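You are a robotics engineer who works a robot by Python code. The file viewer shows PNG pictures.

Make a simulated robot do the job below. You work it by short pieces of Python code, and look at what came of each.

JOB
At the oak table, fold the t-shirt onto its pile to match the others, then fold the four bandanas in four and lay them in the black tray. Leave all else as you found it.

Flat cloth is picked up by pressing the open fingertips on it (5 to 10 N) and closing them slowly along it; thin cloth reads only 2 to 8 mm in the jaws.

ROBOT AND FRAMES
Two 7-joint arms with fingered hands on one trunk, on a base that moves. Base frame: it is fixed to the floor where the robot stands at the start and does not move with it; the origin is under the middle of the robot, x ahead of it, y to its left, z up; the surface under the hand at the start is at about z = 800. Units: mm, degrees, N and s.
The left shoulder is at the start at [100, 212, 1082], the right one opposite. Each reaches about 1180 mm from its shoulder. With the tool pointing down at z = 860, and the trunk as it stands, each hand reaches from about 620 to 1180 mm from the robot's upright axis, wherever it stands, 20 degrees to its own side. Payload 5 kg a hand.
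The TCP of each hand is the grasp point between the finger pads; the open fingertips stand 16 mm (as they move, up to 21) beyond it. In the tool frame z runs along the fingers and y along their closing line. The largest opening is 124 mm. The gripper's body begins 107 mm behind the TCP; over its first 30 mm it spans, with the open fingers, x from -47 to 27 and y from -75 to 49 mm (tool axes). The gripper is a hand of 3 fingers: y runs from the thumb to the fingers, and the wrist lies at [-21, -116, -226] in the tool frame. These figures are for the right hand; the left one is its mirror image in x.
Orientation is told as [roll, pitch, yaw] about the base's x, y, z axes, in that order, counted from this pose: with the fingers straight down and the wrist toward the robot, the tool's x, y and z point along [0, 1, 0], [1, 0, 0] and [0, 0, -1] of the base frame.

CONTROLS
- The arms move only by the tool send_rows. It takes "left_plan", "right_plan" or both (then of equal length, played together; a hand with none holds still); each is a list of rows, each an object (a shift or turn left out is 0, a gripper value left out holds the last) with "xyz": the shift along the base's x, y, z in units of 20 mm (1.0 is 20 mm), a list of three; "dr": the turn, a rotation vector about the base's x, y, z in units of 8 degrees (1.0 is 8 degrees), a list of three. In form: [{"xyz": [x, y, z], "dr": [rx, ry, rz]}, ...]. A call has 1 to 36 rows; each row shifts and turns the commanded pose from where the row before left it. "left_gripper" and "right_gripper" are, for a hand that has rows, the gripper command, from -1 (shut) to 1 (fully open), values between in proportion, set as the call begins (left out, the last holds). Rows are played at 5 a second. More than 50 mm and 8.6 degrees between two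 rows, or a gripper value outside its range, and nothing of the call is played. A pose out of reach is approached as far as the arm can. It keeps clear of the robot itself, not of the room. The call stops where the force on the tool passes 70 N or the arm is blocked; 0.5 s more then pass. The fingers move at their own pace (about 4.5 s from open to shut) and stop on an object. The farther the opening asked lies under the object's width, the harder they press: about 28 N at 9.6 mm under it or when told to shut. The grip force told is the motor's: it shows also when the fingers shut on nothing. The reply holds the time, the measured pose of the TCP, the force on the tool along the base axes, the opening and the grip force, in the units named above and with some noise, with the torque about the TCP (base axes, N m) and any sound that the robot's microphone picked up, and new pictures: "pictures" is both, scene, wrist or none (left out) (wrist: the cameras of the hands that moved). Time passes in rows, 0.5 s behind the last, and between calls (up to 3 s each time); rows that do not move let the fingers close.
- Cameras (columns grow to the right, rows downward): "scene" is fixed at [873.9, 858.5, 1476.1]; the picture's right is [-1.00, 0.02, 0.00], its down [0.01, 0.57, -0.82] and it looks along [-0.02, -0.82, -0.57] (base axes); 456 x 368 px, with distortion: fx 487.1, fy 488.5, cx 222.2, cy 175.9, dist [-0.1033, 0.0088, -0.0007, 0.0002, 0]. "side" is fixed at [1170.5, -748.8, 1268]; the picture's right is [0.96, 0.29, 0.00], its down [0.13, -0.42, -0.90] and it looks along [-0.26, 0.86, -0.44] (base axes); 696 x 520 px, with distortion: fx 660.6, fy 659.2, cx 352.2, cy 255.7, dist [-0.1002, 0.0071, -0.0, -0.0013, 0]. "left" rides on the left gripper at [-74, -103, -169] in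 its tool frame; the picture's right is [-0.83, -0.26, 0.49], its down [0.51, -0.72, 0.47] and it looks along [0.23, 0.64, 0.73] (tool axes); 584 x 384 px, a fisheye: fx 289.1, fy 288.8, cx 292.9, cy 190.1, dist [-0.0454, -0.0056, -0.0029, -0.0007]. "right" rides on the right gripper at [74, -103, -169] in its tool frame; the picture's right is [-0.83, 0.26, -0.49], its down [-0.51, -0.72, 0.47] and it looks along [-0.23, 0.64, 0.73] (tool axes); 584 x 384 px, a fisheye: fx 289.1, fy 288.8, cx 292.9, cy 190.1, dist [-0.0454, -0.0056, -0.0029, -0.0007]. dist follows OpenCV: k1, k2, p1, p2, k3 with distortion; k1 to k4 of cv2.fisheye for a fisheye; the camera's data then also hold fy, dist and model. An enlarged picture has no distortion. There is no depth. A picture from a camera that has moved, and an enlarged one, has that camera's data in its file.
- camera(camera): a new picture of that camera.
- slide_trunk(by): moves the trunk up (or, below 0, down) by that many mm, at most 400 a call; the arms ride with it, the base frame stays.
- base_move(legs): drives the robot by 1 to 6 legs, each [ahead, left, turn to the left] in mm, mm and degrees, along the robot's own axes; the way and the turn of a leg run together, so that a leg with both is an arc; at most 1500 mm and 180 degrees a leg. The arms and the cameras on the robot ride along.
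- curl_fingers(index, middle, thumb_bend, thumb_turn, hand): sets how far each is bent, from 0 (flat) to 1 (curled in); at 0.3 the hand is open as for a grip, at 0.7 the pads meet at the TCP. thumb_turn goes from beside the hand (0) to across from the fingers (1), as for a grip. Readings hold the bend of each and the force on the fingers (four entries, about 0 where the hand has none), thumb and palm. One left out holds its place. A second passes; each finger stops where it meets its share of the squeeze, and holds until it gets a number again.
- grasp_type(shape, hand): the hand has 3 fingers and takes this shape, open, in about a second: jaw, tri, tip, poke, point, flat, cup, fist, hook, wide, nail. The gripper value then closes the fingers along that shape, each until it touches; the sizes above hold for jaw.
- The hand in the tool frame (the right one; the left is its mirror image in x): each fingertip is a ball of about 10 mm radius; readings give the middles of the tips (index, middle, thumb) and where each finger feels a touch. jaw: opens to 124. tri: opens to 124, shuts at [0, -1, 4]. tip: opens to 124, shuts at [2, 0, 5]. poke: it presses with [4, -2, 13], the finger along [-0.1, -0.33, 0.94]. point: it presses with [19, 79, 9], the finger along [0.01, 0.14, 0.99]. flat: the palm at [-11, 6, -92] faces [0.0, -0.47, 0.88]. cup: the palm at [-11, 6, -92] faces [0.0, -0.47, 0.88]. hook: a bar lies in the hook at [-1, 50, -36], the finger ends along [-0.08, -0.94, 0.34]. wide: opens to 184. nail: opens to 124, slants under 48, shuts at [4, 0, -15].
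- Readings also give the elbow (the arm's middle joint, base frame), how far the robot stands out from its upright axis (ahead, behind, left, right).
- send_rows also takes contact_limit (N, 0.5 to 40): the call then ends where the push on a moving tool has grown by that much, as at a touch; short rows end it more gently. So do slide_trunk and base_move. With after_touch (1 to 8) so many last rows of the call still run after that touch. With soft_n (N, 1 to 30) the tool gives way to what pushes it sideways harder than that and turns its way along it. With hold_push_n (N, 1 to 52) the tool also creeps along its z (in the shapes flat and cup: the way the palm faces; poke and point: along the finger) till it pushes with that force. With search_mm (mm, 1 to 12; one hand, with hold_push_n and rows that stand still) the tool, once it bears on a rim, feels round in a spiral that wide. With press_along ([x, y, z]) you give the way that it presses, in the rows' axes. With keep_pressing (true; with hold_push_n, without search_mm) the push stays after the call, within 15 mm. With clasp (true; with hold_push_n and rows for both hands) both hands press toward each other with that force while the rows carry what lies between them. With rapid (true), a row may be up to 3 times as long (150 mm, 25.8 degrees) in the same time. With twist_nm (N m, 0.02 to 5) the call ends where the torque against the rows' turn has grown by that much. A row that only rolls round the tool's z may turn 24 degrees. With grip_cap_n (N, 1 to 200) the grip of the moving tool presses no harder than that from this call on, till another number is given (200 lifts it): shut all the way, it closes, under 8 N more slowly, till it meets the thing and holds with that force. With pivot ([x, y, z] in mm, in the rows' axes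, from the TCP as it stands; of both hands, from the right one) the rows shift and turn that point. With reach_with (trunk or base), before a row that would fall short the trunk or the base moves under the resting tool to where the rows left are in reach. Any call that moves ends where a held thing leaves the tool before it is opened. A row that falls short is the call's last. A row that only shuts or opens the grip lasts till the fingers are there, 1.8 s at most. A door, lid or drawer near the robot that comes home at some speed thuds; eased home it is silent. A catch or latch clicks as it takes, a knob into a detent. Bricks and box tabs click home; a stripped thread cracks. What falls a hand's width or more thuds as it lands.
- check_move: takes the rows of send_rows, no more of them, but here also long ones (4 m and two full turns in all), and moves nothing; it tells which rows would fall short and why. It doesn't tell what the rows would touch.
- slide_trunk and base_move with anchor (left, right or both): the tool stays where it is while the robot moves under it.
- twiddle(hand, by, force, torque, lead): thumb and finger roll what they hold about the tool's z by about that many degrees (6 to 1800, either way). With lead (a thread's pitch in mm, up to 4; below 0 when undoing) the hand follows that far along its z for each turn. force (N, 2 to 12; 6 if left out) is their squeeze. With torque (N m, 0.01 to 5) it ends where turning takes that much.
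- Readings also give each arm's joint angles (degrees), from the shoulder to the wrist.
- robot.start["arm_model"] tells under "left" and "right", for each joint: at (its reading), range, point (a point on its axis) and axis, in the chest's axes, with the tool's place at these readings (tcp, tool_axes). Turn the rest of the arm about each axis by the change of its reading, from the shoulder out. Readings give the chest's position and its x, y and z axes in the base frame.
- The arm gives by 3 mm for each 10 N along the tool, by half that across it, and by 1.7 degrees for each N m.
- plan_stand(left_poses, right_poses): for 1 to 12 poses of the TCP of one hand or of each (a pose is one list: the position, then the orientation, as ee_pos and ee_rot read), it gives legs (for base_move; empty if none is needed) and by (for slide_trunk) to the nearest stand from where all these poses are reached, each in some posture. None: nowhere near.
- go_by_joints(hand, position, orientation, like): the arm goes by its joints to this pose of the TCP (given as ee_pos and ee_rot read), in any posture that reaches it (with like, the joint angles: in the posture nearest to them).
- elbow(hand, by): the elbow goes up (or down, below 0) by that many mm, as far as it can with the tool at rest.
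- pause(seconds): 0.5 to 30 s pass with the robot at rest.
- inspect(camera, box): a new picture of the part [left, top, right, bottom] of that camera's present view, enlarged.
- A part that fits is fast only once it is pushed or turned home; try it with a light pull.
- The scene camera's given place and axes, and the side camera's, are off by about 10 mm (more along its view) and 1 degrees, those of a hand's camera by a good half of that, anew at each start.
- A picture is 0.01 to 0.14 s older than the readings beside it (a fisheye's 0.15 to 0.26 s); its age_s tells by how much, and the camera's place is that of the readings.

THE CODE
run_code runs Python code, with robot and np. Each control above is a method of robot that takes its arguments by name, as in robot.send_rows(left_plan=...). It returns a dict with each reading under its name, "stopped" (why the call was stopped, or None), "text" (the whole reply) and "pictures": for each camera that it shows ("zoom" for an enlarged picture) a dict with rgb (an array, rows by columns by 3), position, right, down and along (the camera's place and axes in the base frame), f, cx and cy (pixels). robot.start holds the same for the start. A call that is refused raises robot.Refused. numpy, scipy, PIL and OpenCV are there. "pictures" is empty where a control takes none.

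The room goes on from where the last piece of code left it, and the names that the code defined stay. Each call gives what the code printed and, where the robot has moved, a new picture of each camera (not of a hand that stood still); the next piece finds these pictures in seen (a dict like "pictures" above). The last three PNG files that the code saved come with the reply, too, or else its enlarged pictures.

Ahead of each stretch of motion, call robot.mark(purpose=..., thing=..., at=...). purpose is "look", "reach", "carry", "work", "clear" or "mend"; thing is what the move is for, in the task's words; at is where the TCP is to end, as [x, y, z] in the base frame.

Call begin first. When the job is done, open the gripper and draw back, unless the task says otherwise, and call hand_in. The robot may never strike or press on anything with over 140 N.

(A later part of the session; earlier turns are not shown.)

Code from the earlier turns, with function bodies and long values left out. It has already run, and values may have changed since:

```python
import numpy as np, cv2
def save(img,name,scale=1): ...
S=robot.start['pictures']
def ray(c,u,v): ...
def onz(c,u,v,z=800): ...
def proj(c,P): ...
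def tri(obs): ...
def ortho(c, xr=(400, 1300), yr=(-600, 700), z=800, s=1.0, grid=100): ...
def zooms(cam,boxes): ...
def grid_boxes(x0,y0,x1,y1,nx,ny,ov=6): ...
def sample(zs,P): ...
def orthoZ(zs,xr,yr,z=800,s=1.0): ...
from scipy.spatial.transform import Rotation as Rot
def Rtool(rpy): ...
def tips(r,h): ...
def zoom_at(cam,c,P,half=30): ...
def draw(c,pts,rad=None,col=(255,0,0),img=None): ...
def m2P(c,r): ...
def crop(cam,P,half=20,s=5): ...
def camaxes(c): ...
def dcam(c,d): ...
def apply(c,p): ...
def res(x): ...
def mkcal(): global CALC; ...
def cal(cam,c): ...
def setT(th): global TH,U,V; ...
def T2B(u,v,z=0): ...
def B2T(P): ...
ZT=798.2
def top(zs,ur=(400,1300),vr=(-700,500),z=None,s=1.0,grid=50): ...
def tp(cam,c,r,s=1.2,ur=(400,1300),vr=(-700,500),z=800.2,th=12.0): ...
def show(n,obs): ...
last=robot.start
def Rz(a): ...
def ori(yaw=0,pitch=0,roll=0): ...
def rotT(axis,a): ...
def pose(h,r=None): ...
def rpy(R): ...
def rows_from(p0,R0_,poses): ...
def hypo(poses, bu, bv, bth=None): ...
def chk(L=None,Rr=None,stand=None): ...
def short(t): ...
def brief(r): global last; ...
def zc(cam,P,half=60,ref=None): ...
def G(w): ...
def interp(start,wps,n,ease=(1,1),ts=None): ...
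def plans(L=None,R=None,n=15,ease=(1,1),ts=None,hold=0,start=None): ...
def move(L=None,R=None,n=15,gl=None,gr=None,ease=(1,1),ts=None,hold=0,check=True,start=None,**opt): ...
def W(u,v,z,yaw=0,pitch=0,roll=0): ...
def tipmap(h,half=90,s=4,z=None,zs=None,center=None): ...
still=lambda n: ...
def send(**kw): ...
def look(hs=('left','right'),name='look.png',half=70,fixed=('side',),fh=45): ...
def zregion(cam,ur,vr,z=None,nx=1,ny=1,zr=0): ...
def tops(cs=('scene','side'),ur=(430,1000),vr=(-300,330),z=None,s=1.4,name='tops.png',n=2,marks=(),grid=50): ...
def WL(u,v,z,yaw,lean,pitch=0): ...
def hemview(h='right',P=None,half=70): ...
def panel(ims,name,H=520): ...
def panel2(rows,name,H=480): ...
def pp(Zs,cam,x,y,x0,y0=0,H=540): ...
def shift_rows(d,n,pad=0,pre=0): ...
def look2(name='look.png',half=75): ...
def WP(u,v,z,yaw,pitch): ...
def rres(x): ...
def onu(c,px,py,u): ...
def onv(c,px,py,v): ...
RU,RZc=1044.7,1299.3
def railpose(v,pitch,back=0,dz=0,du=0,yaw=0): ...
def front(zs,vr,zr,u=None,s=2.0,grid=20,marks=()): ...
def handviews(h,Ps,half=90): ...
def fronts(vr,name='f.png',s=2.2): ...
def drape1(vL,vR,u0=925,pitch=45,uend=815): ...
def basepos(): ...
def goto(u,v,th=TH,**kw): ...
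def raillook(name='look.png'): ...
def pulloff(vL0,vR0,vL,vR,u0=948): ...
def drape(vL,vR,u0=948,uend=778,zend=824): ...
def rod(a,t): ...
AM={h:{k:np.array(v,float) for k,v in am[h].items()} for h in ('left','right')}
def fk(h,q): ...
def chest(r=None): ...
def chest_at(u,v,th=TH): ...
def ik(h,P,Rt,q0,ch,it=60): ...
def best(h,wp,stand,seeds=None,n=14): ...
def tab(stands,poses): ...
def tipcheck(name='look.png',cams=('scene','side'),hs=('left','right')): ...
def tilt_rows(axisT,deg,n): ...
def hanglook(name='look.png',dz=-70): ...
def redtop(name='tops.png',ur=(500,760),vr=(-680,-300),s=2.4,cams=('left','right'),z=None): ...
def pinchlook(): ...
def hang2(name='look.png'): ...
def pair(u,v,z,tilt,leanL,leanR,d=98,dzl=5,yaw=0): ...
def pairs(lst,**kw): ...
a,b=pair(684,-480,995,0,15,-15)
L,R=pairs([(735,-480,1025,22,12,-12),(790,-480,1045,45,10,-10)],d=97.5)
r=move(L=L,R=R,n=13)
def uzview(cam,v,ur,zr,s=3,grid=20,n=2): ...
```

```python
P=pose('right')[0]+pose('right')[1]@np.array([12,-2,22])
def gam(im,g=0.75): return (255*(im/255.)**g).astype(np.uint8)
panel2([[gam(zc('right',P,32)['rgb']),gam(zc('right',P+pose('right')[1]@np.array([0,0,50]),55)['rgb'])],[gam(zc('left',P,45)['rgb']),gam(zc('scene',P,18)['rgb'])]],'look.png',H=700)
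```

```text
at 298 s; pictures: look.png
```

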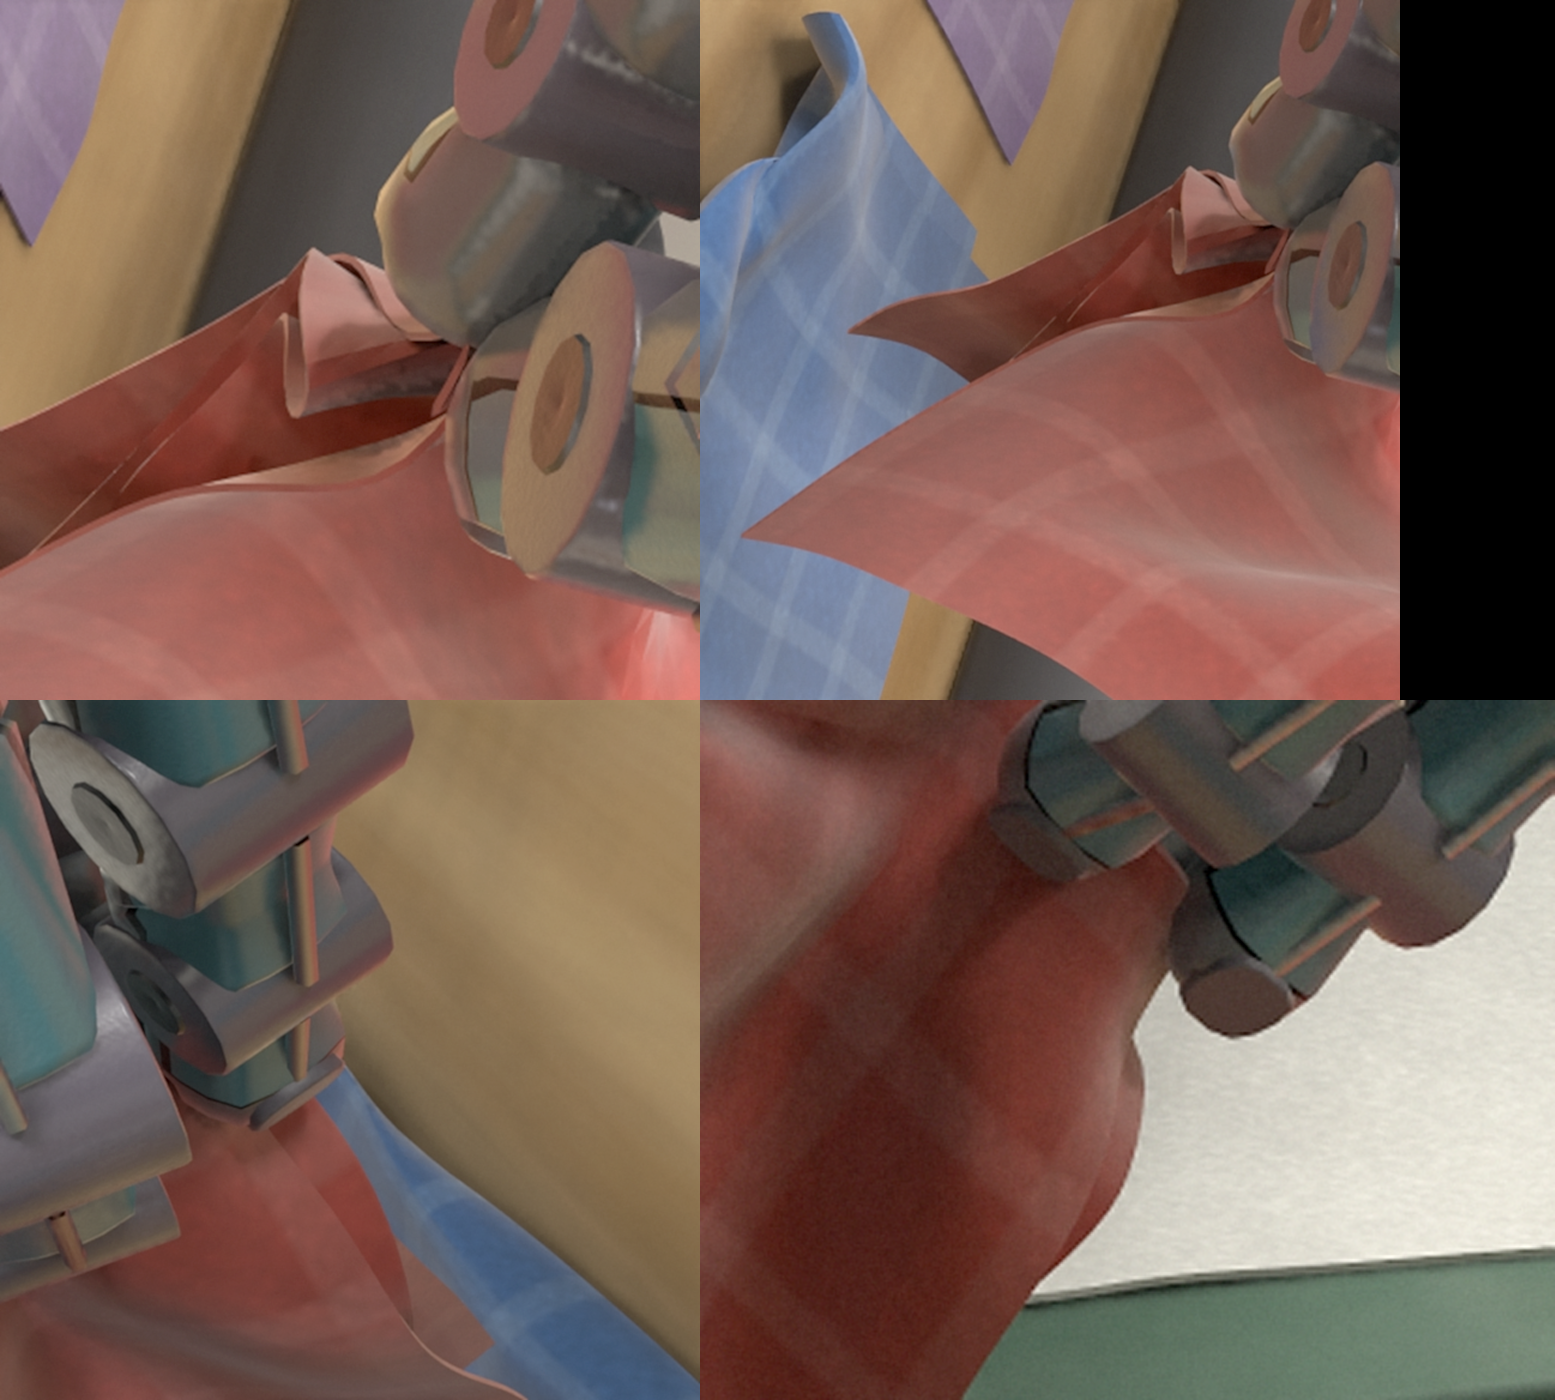

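```python
robot.mark(purpose='mend',thing='red bandana',at=[float(a) for a in pose('right')[0]])
r=send(right_plan=still(7),right_gripper=G(26))
save(np.hstack([uzview('scene',-475,(680,940),(820,1090)),uzview('side',-485,(680,940),(820,1090))]),'uz.png')
m=(pose('left')[0]+pose('right')[0])/2+np.array([0,0,-60])
panel2([[gam(zc('right',pose('right')[0]+pose('right')[1]@np.array([0,0,30]),85)['rgb']),gam(zc('left',m,100)['rgb'])]],'look.png',H=640)
```

```text
t=299.7 stopped=None base=[157.6, -474.1, 13.9] chest=[238.1, -452.7, 1093.8]
 left: T=[790.0, -479.7, 1050.3] rpyT=[45.6, -6.9, -97.5] F=[-1.6, -0.3, 0.2] w=0.0 grip=28.2 ff=[0.0, 0.0, 0.0, 0.1, 0.0, 0.0] elbowT=[491.0, 47.0, 1041.0] q=[117.0, 46.2, -61.8, 118.1, 79.5, -52.4, -38.3]
    tips=[[-10.1, 5.1, 6.4], [12.8, 2.7, 5.4], [-0.9, -12.3, 4.9]] tipsT=[[786.6, -485.8, 1039.3], [802.4, -483.4, 1056.0], [794.3, -468.4, 1044.8]]
 right: T=[720.1, -479.8, 975.8] rpyT=[-45.4, -7.2, 96.6] F=[0.0, -0.5, 0.2] w=27.9 grip=0.1 ff=[0.0, 0.0, 0.0, 0.0, 0.1, 0.0] elbowT=[482.0, -1048.0, 1027.0] q=[114.6, 50.5, -69.1, 130.8, 63.6, -48.4, -21.9]
    tips=[[9.7, 23.2, 5.3], [-16.8, 23.0, 4.5], [-0.8, -24.0, 3.1]] tipsT=[[714.3, -455.9, 968.2], [732.5, -456.5, 987.4], [725.5, -502.9, 971.2]]
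at 302 s; pictures: scene, right, side, uz.png, look.png
```

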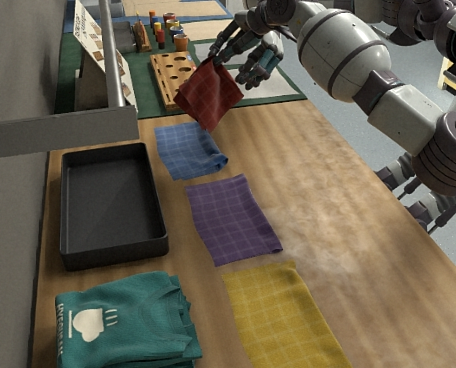

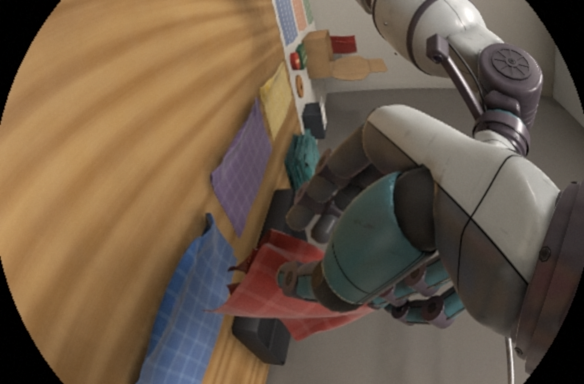

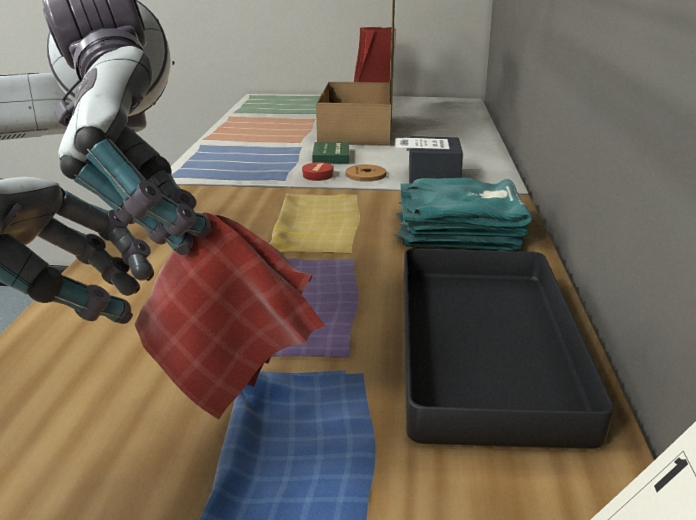

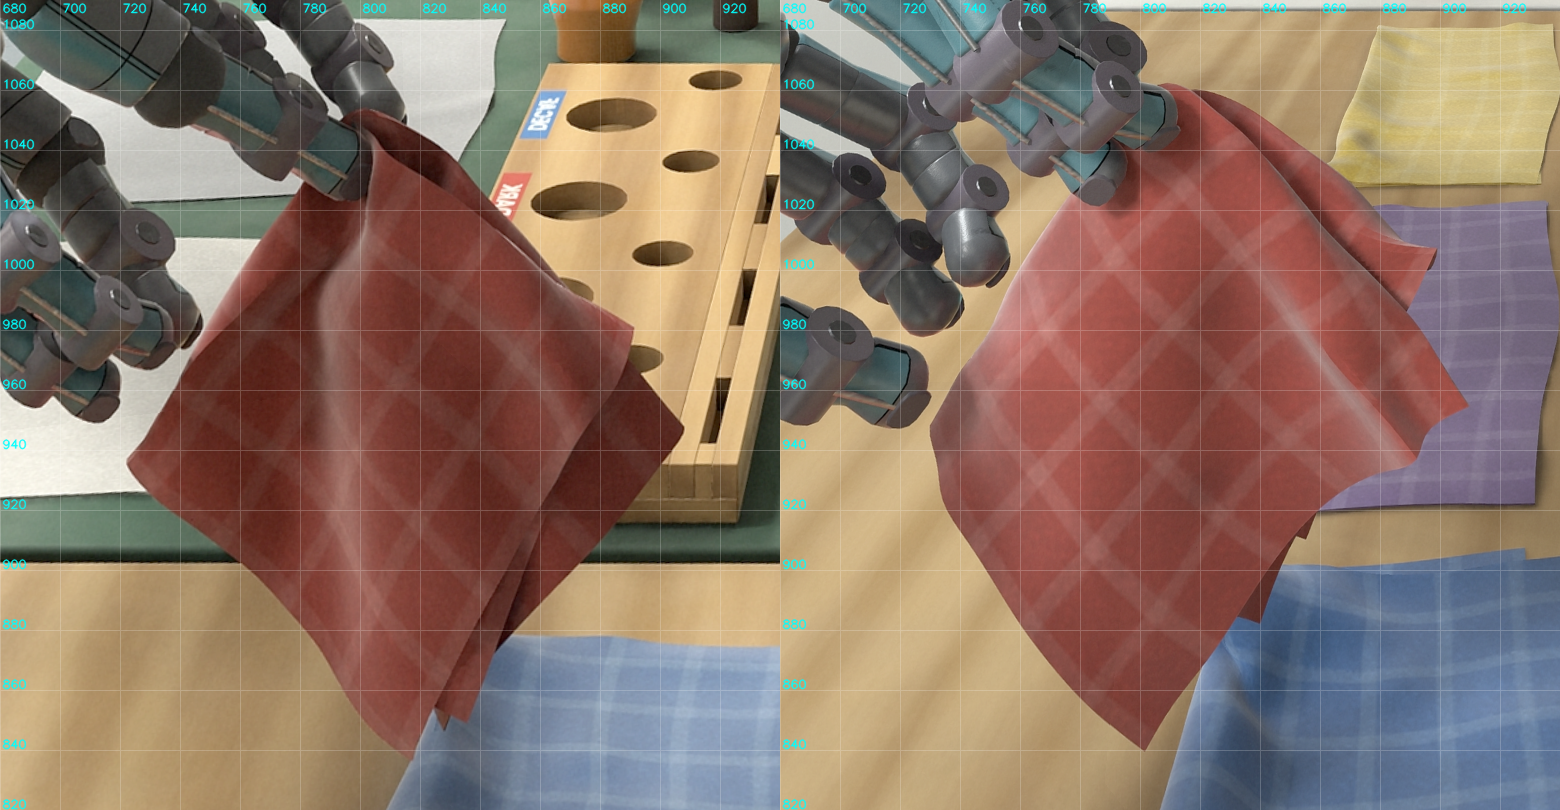

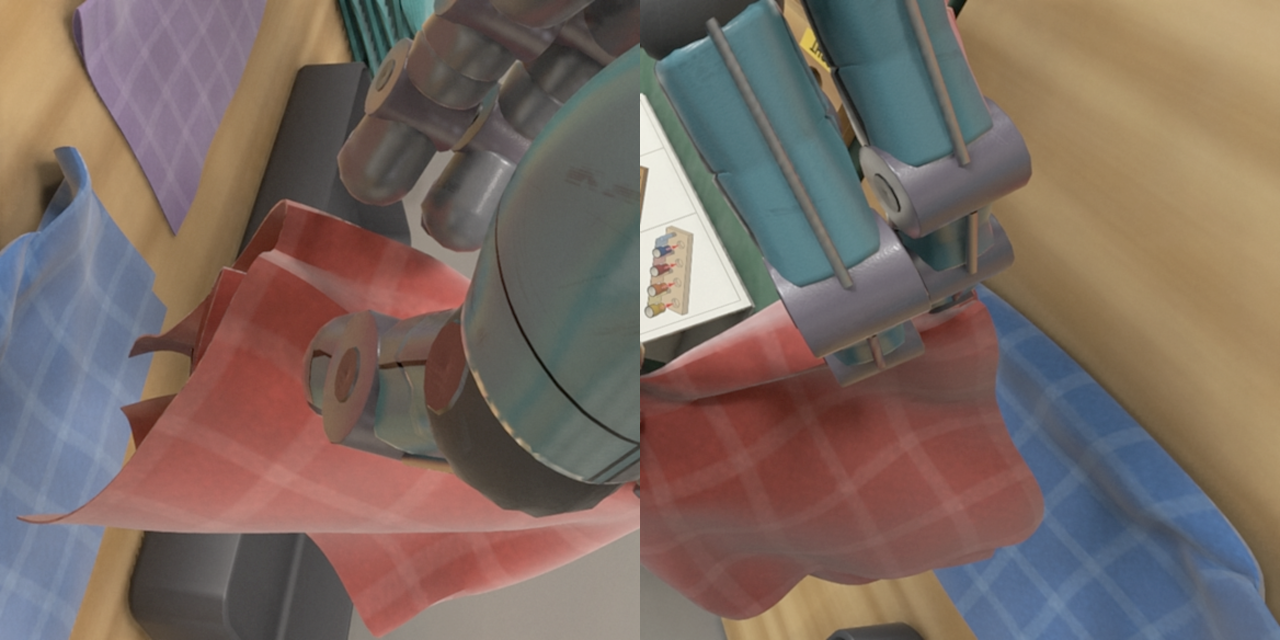

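```python
zr_=zc('right',T2B(735,-470,945),50); zs_=zc('scene',T2B(735,-470,950),22); zd_=zc('side',T2B(735,-470,950),50)
print(zr_['rgb'].shape,zs_['rgb'].shape,zd_['rgb'].shape)
H=584
save(np.hstack([np.pad(gam(z['rgb']),((0,H-z['rgb'].shape[0]),(0,0),(0,0))) for z in (zr_,zs_,zd_)]),'look.png')
```

```text
(584, 584, 3) (373, 456, 3) (517, 696, 3)
at 306 s; pictures: look.png
```

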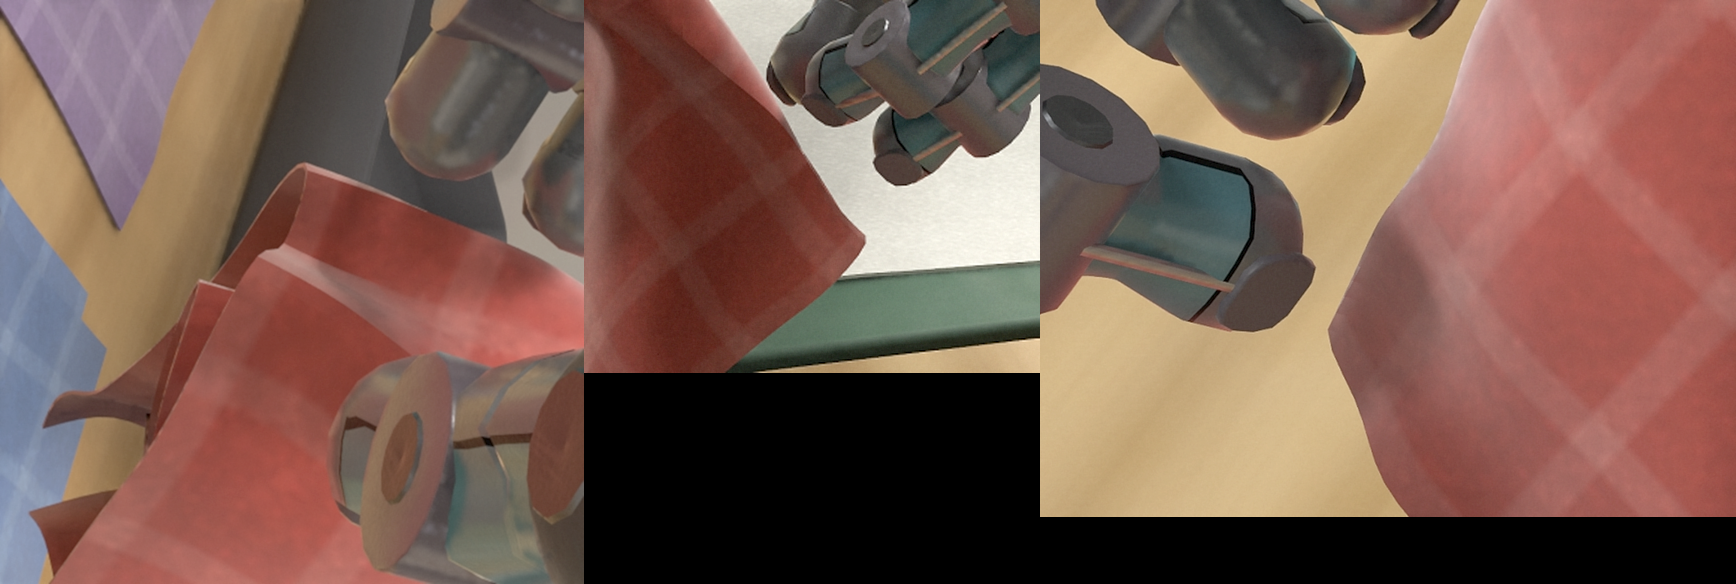

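```python
show('crease1',[(zr_,266,253),(zs_,280,238),(zd_,289,330)])
show('crease1 r+scene',[(zr_,266,253),(zs_,280,238)])
show('crease1 r+side',[(zr_,266,253),(zd_,289,330)])
show('fixed only',[(zs_,280,238),(zd_,289,330)])
for n,p in (('c2',(304,165)),('inner',(198,283)),('c1',(266,253))):
    o,d=ray(zr_,*p); print(n,[np.round(B2T(o+d*t)).tolist() for t in (215,230,245,260)])
```

```text
crease1 [ 724.7 -470.6  940.1] [2.8 2.3 1.1]
crease1 r+scene [ 725.4 -469.3  940.6] [2.4 2.4]
crease1 r+side [ 725.4 -472.6  941.7] [1.4 1.4]
fixed only [ 723.5 -469.7  938.4] [0.2 0.2]
c2 [[706.0, -473.0, 954.0], [716.0, -464.0, 949.0], [726.0, -454.0, 944.0], [737.0, -444.0, 939.0]]
inner [[712.0, -488.0, 941.0], [723.0, -479.0, 935.0], [733.0, -471.0, 929.0], [744.0, -462.0, 923.0]]
c1 [[712.0, -483.0, 950.0], [723.0, -474.0, 944.0], [734.0, -465.0, 939.0], [744.0, -456.0, 933.0]]
at 306 s; pictures: none, as the robot has not moved
```

```python
def tilted(u,v,z,tilt,lean,h): return (T2B(u,v,z),rotT((0,1,0),-tilt)@rotT((1,0,0),-lean)@ori(-90 if h=='left' else 90))
R=[tilted(722,-471,970,51,-8,'right'),tilted(734,-468,963.5,56,-6,'right'),tilted(753,-468,951.5,57,-5,'right')]
r=move(R=R,n=11,ts=[0.35,0.6,1.0],gr=48)
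if r:
    panel2([[gam(zc('right',pose('right')[0],65)['rgb']),gam(zc('scene',pose('right')[0],32)['rgb']),gam(zc('side',pose('right')[0],70)['rgb'])]],'look.png',H=560)
```

```text
>> ["right joints allow a turn about the tool's z of: [190.0, -240.0]"]
t=311.3 stopped=None base=[157.6, -474.2, 13.9] chest=[237.9, -452.7, 1095.9]
 left: T=[790.0, -479.7, 1050.3] rpyT=[45.6, -6.9, -97.5] F=[-1.4, 0.0, 0.0] w=0.0 grip=28.3 ff=[0.0, 0.0, 0.1, 0.0, 0.0, 0.0] elbowT=[490.0, 47.0, 1042.0] q=[116.7, 46.2, -61.9, 118.1, 79.4, -52.2, -38.3]
    tips=[[-10.1, 5.1, 6.4], [12.8, 2.7, 5.4], [-0.9, -12.3, 4.9]] tipsT=[[786.6, -485.8, 1039.3], [802.4, -483.4, 1056.0], [794.3, -468.4, 1044.8]]
 right: T=[753.4, -467.7, 951.5] rpyT=[-57.1, -2.8, 94.5] F=[0.2, -0.6, -0.1] w=48.0 grip=0.1 ff=[0.0, 0.0, 0.1, 0.0, 0.1, 0.1] elbowT=[495.0, -1028.0, 997.0] q=[110.1, 47.2, -71.5, 131.1, 42.0, -49.8, -18.6]
    tips=[[7.5, 33.5, 5.4], [-15.2, 34.2, 5.4], [-0.6, -34.6, 3.1]] tipsT=[[751.2, -433.9, 943.9], [763.5, -433.1, 963.0], [759.0, -501.9, 948.6]]
at 312 s; pictures: scene, right, side, look.png
```

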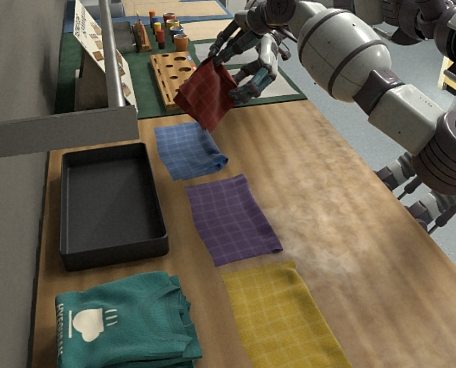

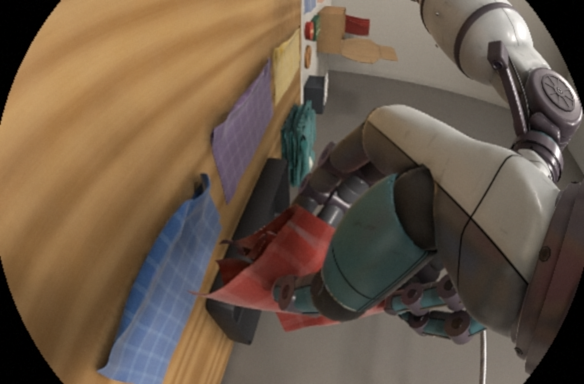

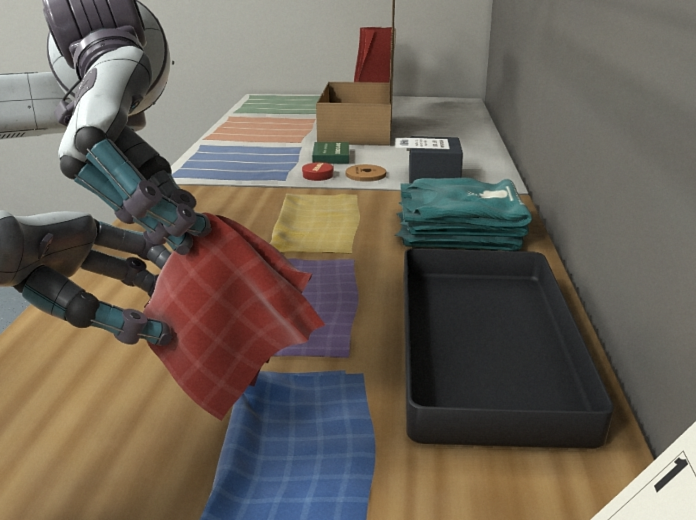

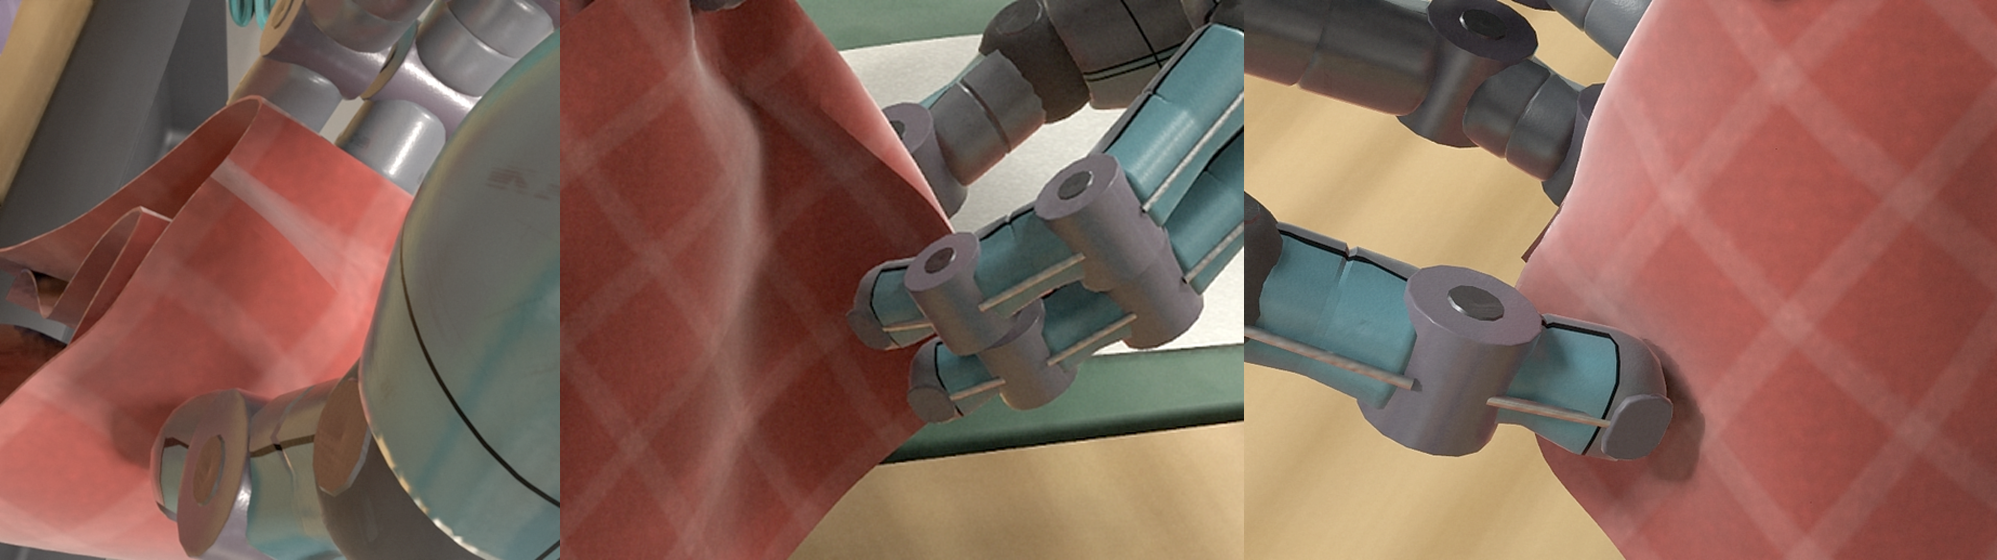

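```python
r=move(R=[tilted(755.5,-469,950,57,-5,'right')],n=3,hold=7,gr=0)
save(np.hstack([uzview('scene',-475,(680,940),(820,1090)),uzview('side',-485,(680,940),(820,1090))]),'uz.png')
panel2([[gam(zc('right',pose('right')[0]+pose('right')[1]@np.array([10,0,30]),65)['rgb'])]],'look.png',H=560)
```

```text
>> ["right joints allow a turn about the tool's z of: [190.0, -240.0]"]
t=317.4 stopped=None base=[157.6, -474.1, 13.9] chest=[237.8, -452.7, 1095.9]
 left: T=[789.9, -479.6, 1050.3] rpyT=[45.6, -6.9, -97.5] F=[-1.5, -0.1, -0.3] w=0.0 grip=28.6 ff=[0.0, 0.0, 0.0, 0.0, 0.1, 0.0] elbowT=[490.0, 47.0, 1042.0] q=[116.7, 46.2, -61.9, 118.1, 79.4, -52.2, -38.3]
    tips=[[-10.1, 5.1, 6.4], [12.8, 2.7, 5.4], [-0.9, -12.3, 4.9]] tipsT=[[786.5, -485.7, 1039.3], [802.3, -483.3, 1056.0], [794.2, -468.4, 1044.8]]
 right: T=[755.2, -469.1, 950.3] rpyT=[-57.1, -2.8, 94.0] F=[0.3, -0.4, 0.0] w=0.0 grip=27.8 ff=[0.0, 0.1, 0.0, 0.1, 0.0, 0.0] elbowT=[495.0, -1027.0, 996.0] q=[109.8, 47.1, -71.4, 131.0, 41.6, -50.1, -18.3]
    tips=[[9.0, 6.5, 6.7], [-15.5, 2.6, 5.3], [-1.2, -13.3, 4.6]] tipsT=[[755.5, -462.1, 939.4], [767.9, -466.2, 960.6], [760.6, -482.0, 948.2]]
at 320 s; pictures: scene, right, side, uz.png, look.png
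```

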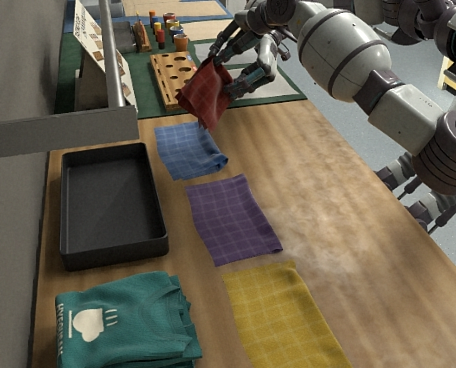

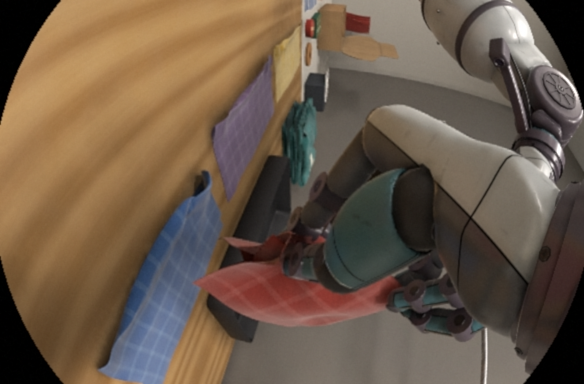

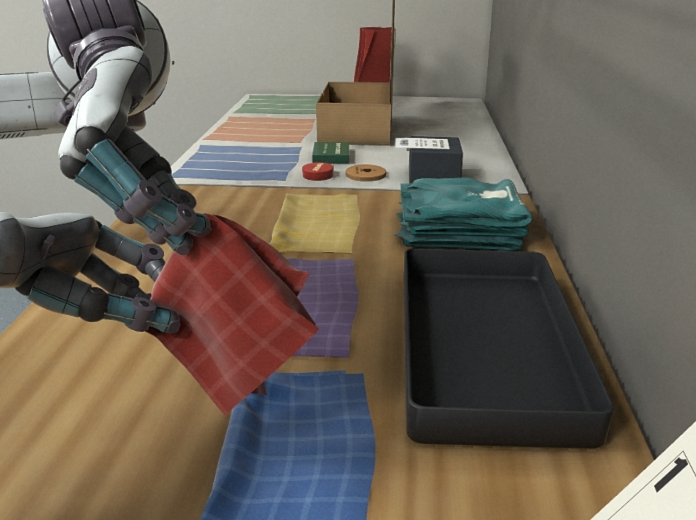

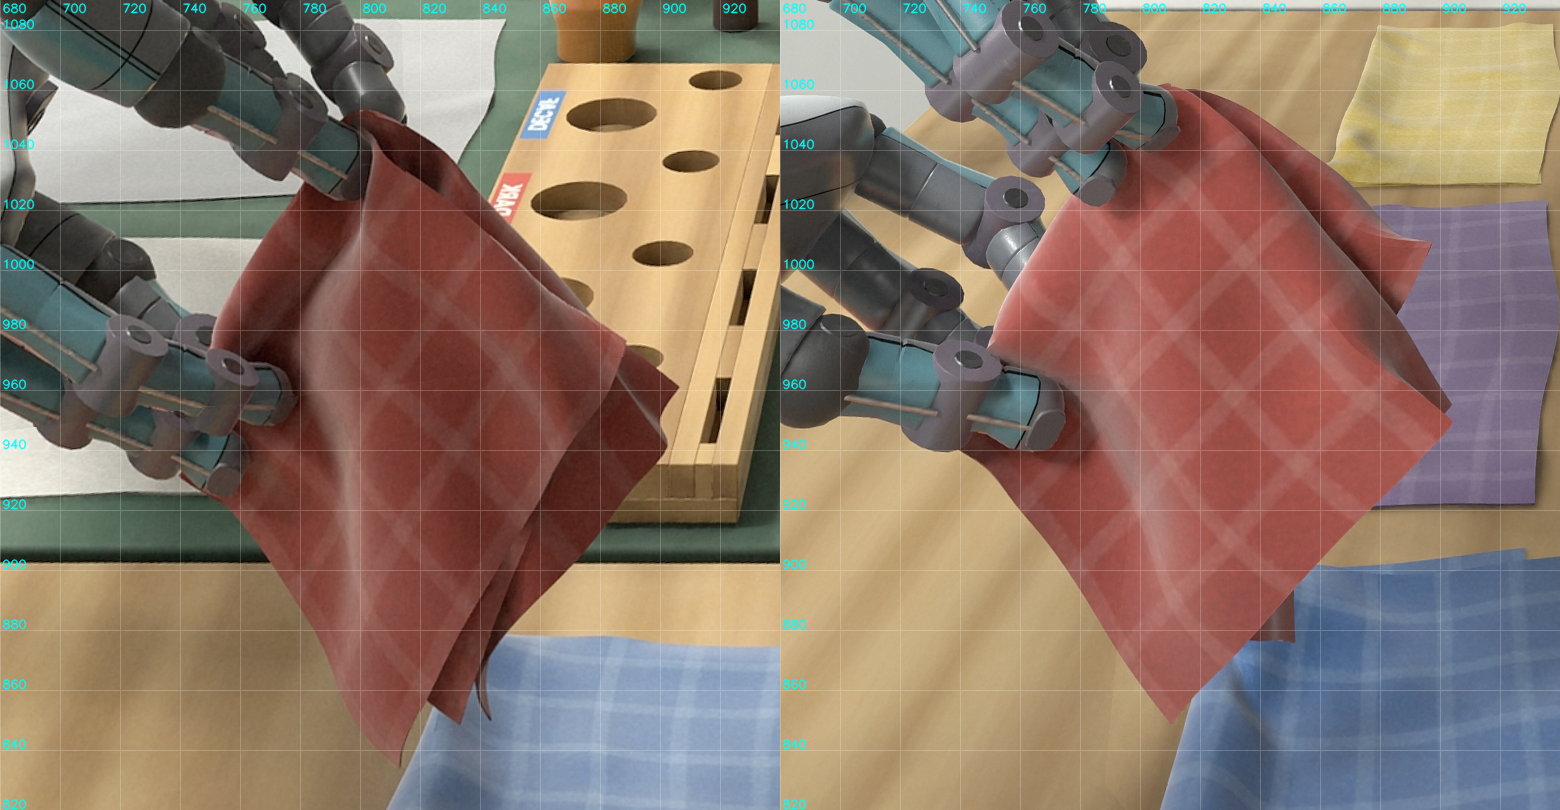

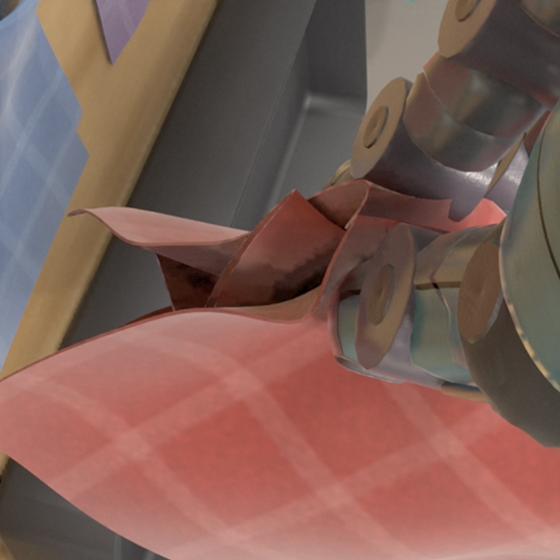

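```python
robot.mark(purpose='carry',thing='red bandana',at=[float(a) for a in T2B(1135,-290,832)])
r=goto(155,-335)
print([l for l in r['text'].split('\n') if not l.startswith(('left_','right_'))])
```

```text
t=322.4 stopped=None base=[227.7, -290.6, 13.4] chest=[306.2, -271.8, 1095.7]
 left: T=[897.2, -325.5, 1050.1] rpyT=[45.6, -6.9, -98.1] F=[-1.6, 0.0, -0.3] w=0.0 grip=28.0 ff=[0.0, 0.0, 0.0, 0.0, 0.1, 0.1] elbowT=[603.0, 204.0, 1042.0] q=[116.7, 46.2, -61.9, 118.1, 79.4, -52.2, -38.4]
    tips=[[-10.1, 5.1, 6.4], [12.8, 2.7, 5.4], [-0.9, -12.3, 4.9]] tipsT=[[893.8, -331.6, 1039.1], [909.6, -329.3, 1055.8], [901.7, -314.3, 1044.6]]
 right: T=[862.6, -314.5, 950.0] rpyT=[-57.0, -2.8, 93.4] F=[0.6, -0.3, 0.1] w=0.0 grip=28.3 ff=[0.0, 0.1, 0.1, 0.0, 0.0, 0.0] elbowT=[596.0, -871.0, 996.0] q=[109.8, 47.1, -71.4, 131.0, 41.6, -50.0, -18.4]
    tips=[[7.7, 2.9, 5.1], [-16.6, 0.7, 5.3], [-0.6, -12.8, 4.1]] tipsT=[[862.4, -311.2, 940.9], [876.0, -313.5, 961.1], [867.1, -327.0, 947.6]]
base [ 157.1 -334.1   13.4]
['time_s: 322.4', 'trunk travel left (down, up): [-273.0, 291.0]', 'robot x, y, heading: [227.7, -290.6, 13.4]', 'stands out: [770.0, 300.0, 620.0, 620.0]', 'chest position: [306.2, -271.8, 1095.7]', 'chest axes: [[0.7846, 0.1843, -0.5919], [-0.2289, 0.9734, -0.0004], [0.5761, 0.1358, 0.806]]']
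at 322 s; pictures: scene, right, left, side
```

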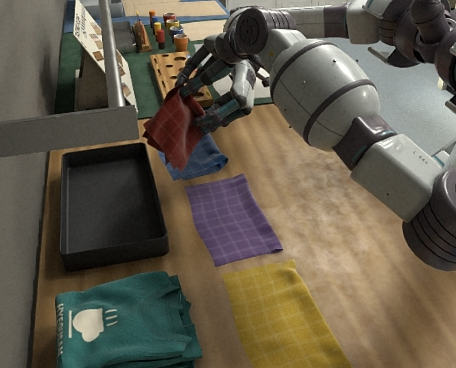

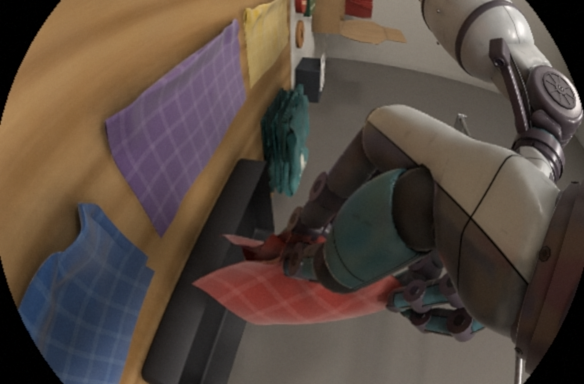

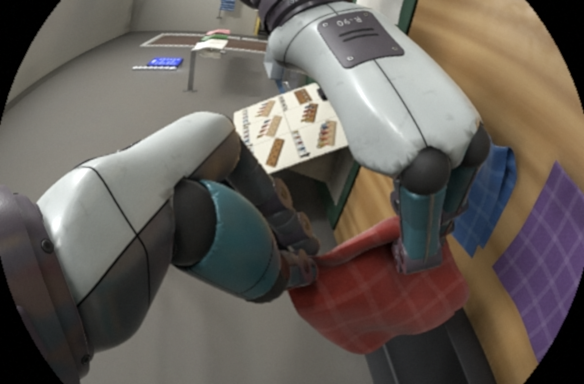

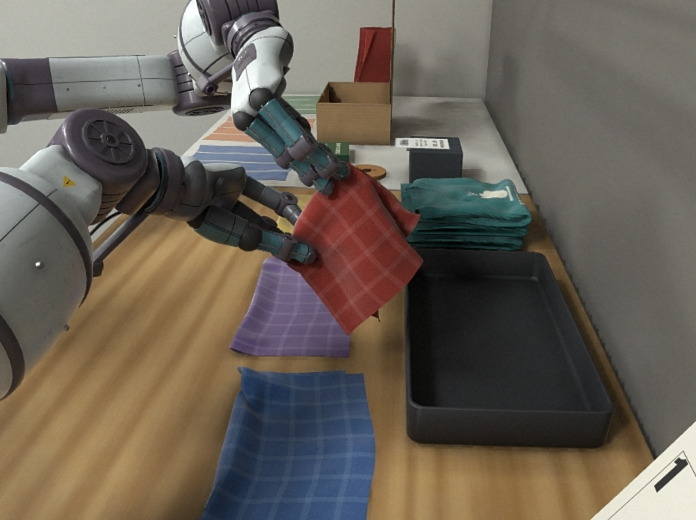

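```python
def obst(P):
    u,v,z=P; d={}
    d['rail']=np.hypot(u-RU,z-RZc)-7 if -680<v<305 else 999
    d['wall']=1250-u
    d['table']=z-ZT if u>445 else np.hypot(445-u,max(z-ZT,0))
    def box(u0,u1,v0,v1,z1): return np.linalg.norm([max(u0-u,0,u-u1),max(v0-v,0,v-v1),max(z-z1,0)])
    d['tray']=min(box(985,992,-460,-80,849),box(1190,1197,-460,-80,849),box(985,1197,-460,-452,849),box(985,1197,-88,-80,849))
    d['pile']=box(970,1200,15,205,875)
    d['right table']=box(830,1250,-1200,-720,850); d['sign']=box(1050,1250,-1200,-740,1150)
    d['left table']=box(820,1250,380,900,960)
    return d
def body(h,q,ch):
    cp,cR=ch; p,R,pts,_=fk(h,q); T=lambda x:np.array(B2T(cp+cR@x)); sx=1 if h=='right' else -1
    w,e,s=pts[5],pts[3],pts[1]; o=[('wrist',T(w),55),('elbow',T(e),70)]
    f=(e-w)/np.linalg.norm(e-w)
    for t in (70,110,150,190,230): o.append(('fore',T(w+f*t),73))
    for t in (280,330): o.append(('fore2',T(w+f*t),58))
    for nm,c,r_ in (('cam',(74,-103,-169),28),('palm',(-10,-5,-110),42),('palm',(-8,20,-85),35),('neck',(-15,-70,-165),45),('thumbbase',(0,-48,-85),24),
                    ('fing',(9,45,-35),13),('fing',(-16,45,-35),13),('fing',(9,26,-9),11),('fing',(-16,26,-9),11),('thumb',(0,-28,-16),12),('thumb',(0,-42,-48),15)):
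        o.append((nm,T(p+R@(np.array(c)*[sx,1,1])),r_))
    return o
def clear(L=None,R=None,n=20,ts=None,ease=(1,1),skip=()):
    for h,w in (('left',L),('right',R)):
        if w is None: continue
        q=np.array(last[h+'_joint angles'],float); ch=chest(); res={}; mm=999; lo,hi=AM[h]['range'].T; err=0
        for i,wp in enumerate(interp(pose(h),w,n,ease,ts)):
            q,ep,er,_=ik(h,*wp,q,ch); err=max(err,ep); mm=min(mm,np.minimum(q-lo,hi-q).min())
            for nm,P,r_ in body(h,q,ch):
                for k,d in obst(P).items():
                    if k not in res or d-r_<res[k][0]: res[k]=(d-r_,nm,i)
        print(h,f'err {err:.1f} margin {mm:.0f}',{k:(round(v[0]),v[1],v[2]) for k,v in res.items() if v[0]<90},'q',np.round(q).tolist())
def asm(u,v,z,th,beta,tL,tR,lL,lR,al=98.5,dp=22.7,dv=0):
    t,b=np.radians(th),np.radians(beta)
    off=al*np.array([-np.cos(t),0,-np.sin(t)])+dp*np.array([np.sin(t)*np.cos(b),-np.sin(b),-np.cos(t)*np.cos(b)])+np.array([0,dv,0])
    return tilted(u,v,z+5,tL,lL,'left'),tilted(u+off[0],v+off[1],z+off[2],tR,lR,'right')
def asms(lst): 
    o=[asm(*a[:9],dv=a[9] if len(a)>9 else 0) for a in lst]; return [x[0] for x in o],[x[1] for x in o]
carry=[(955,-345,1040,35,0,30,36,14,-12,7),(1040,-385,1018,10,0,15,14,18,-17,3),(1133,-418,1006,0,0,8,8,18,-15,0)]
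drp=[(1135,-424,972,0,0,8,8,17,-5),(1135,-410,948,0,10,8,8,20,6),(1135,-375,915,0,30,7,7,26,18),(1135,-328,866,0,50,6,6,33,27),(1135,-288,829,0,80,5,5,38,30)]
L,R=asms(carry+drp)
clear(L,R,n=36)
print(short(robot.check_move(**plans(L,R,36))['text']))
```

```text
left err 0.0 margin 27 {'rail': (38, 'wrist', 14), 'wall': (48, 'wrist', 35), 'table': (19, 'thumb', 35), 'tray': (22, 'cam', 35), 'pile': (22, 'fore', 35)} q [108.0, 15.0, -49.0, 30.0, 125.0, -81.0, -92.0]
right err 0.0 margin 14 {'rail': (64, 'wrist', 18), 'table': (10, 'fing', 35), 'tray': (22, 'fing', 31), 'sign': (69, 'fore', 17)} q [127.0, 13.0, -92.0, 64.0, 92.0, -80.0, -39.0]
every row is in reach
at 326 s; pictures: scene, side
```

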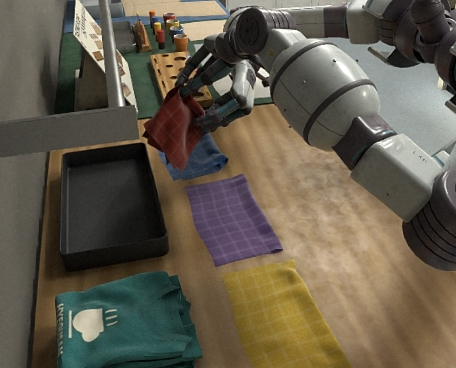

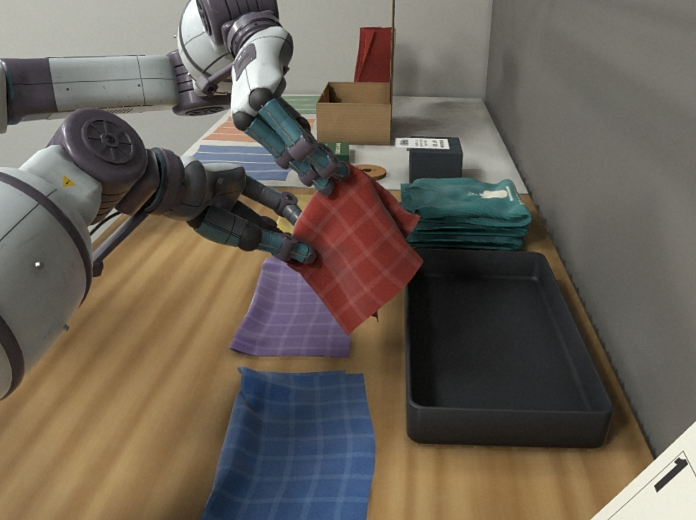

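```python
L,R=asms(carry)
r=move(L=L,R=R,n=18)
if r:
    save(np.hstack([uzview('scene',-412,(960,1220),(800,1060)),uzview('side',-425,(960,1220),(800,1060))]),'uz.png')
    m=(pose('left')[0]+pose('right')[0])/2+np.array([0,0,-90])
    panel2([[gam(zc('left',m,100)['rgb']),gam(zc('right',m,100)['rgb'])]],'look.png',H=600)
```

```text
>> ["left joints allow a turn about the tool's z of: [10.0, -180.0]", "right joints allow a turn about the tool's z of: [220.0, -110.0]"]
t=333.1 stopped=None base=[227.7, -290.4, 13.4] chest=[305.9, -272.0, 1095.6]
 left: T=[1131.6, -419.2, 1011.3] rpyT=[8.3, -17.8, -92.7] F=[-5.5, -1.7, 1.0] w=0.0 grip=27.5 ff=[0.1, 0.0, 0.0, 0.0, 0.0, 0.0] elbowT=[731.0, -80.0, 1080.0] q=[123.6, 8.3, -59.2, 39.3, 110.4, -75.6, -67.1]
    tips=[[-10.1, 5.1, 6.4], [12.8, 2.7, 5.4], [-0.9, -12.3, 4.9]] tipsT=[[1122.2, -426.0, 1005.4], [1144.8, -423.5, 1008.8], [1131.9, -409.0, 1002.8]]
 right: T=[1035.1, -417.8, 982.9] rpyT=[-8.2, -14.9, 92.2] F=[4.7, 1.5, -0.7] w=0.0 grip=27.8 ff=[0.1, 0.0, 0.0, 0.1, 0.1, 0.0] elbowT=[660.0, -800.0, 1051.0] q=[119.6, 36.3, -66.6, 73.2, 118.3, -71.5, -60.1]
    tips=[[7.7, 2.9, 5.1], [-16.6, 0.7, 5.3], [-1.6, -13.2, 3.7]] tipsT=[[1028.1, -413.7, 977.7], [1052.3, -415.8, 980.3], [1037.7, -429.6, 976.2]]
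at 334 s; pictures: scene, right, left, side, uz.png, look.png
```

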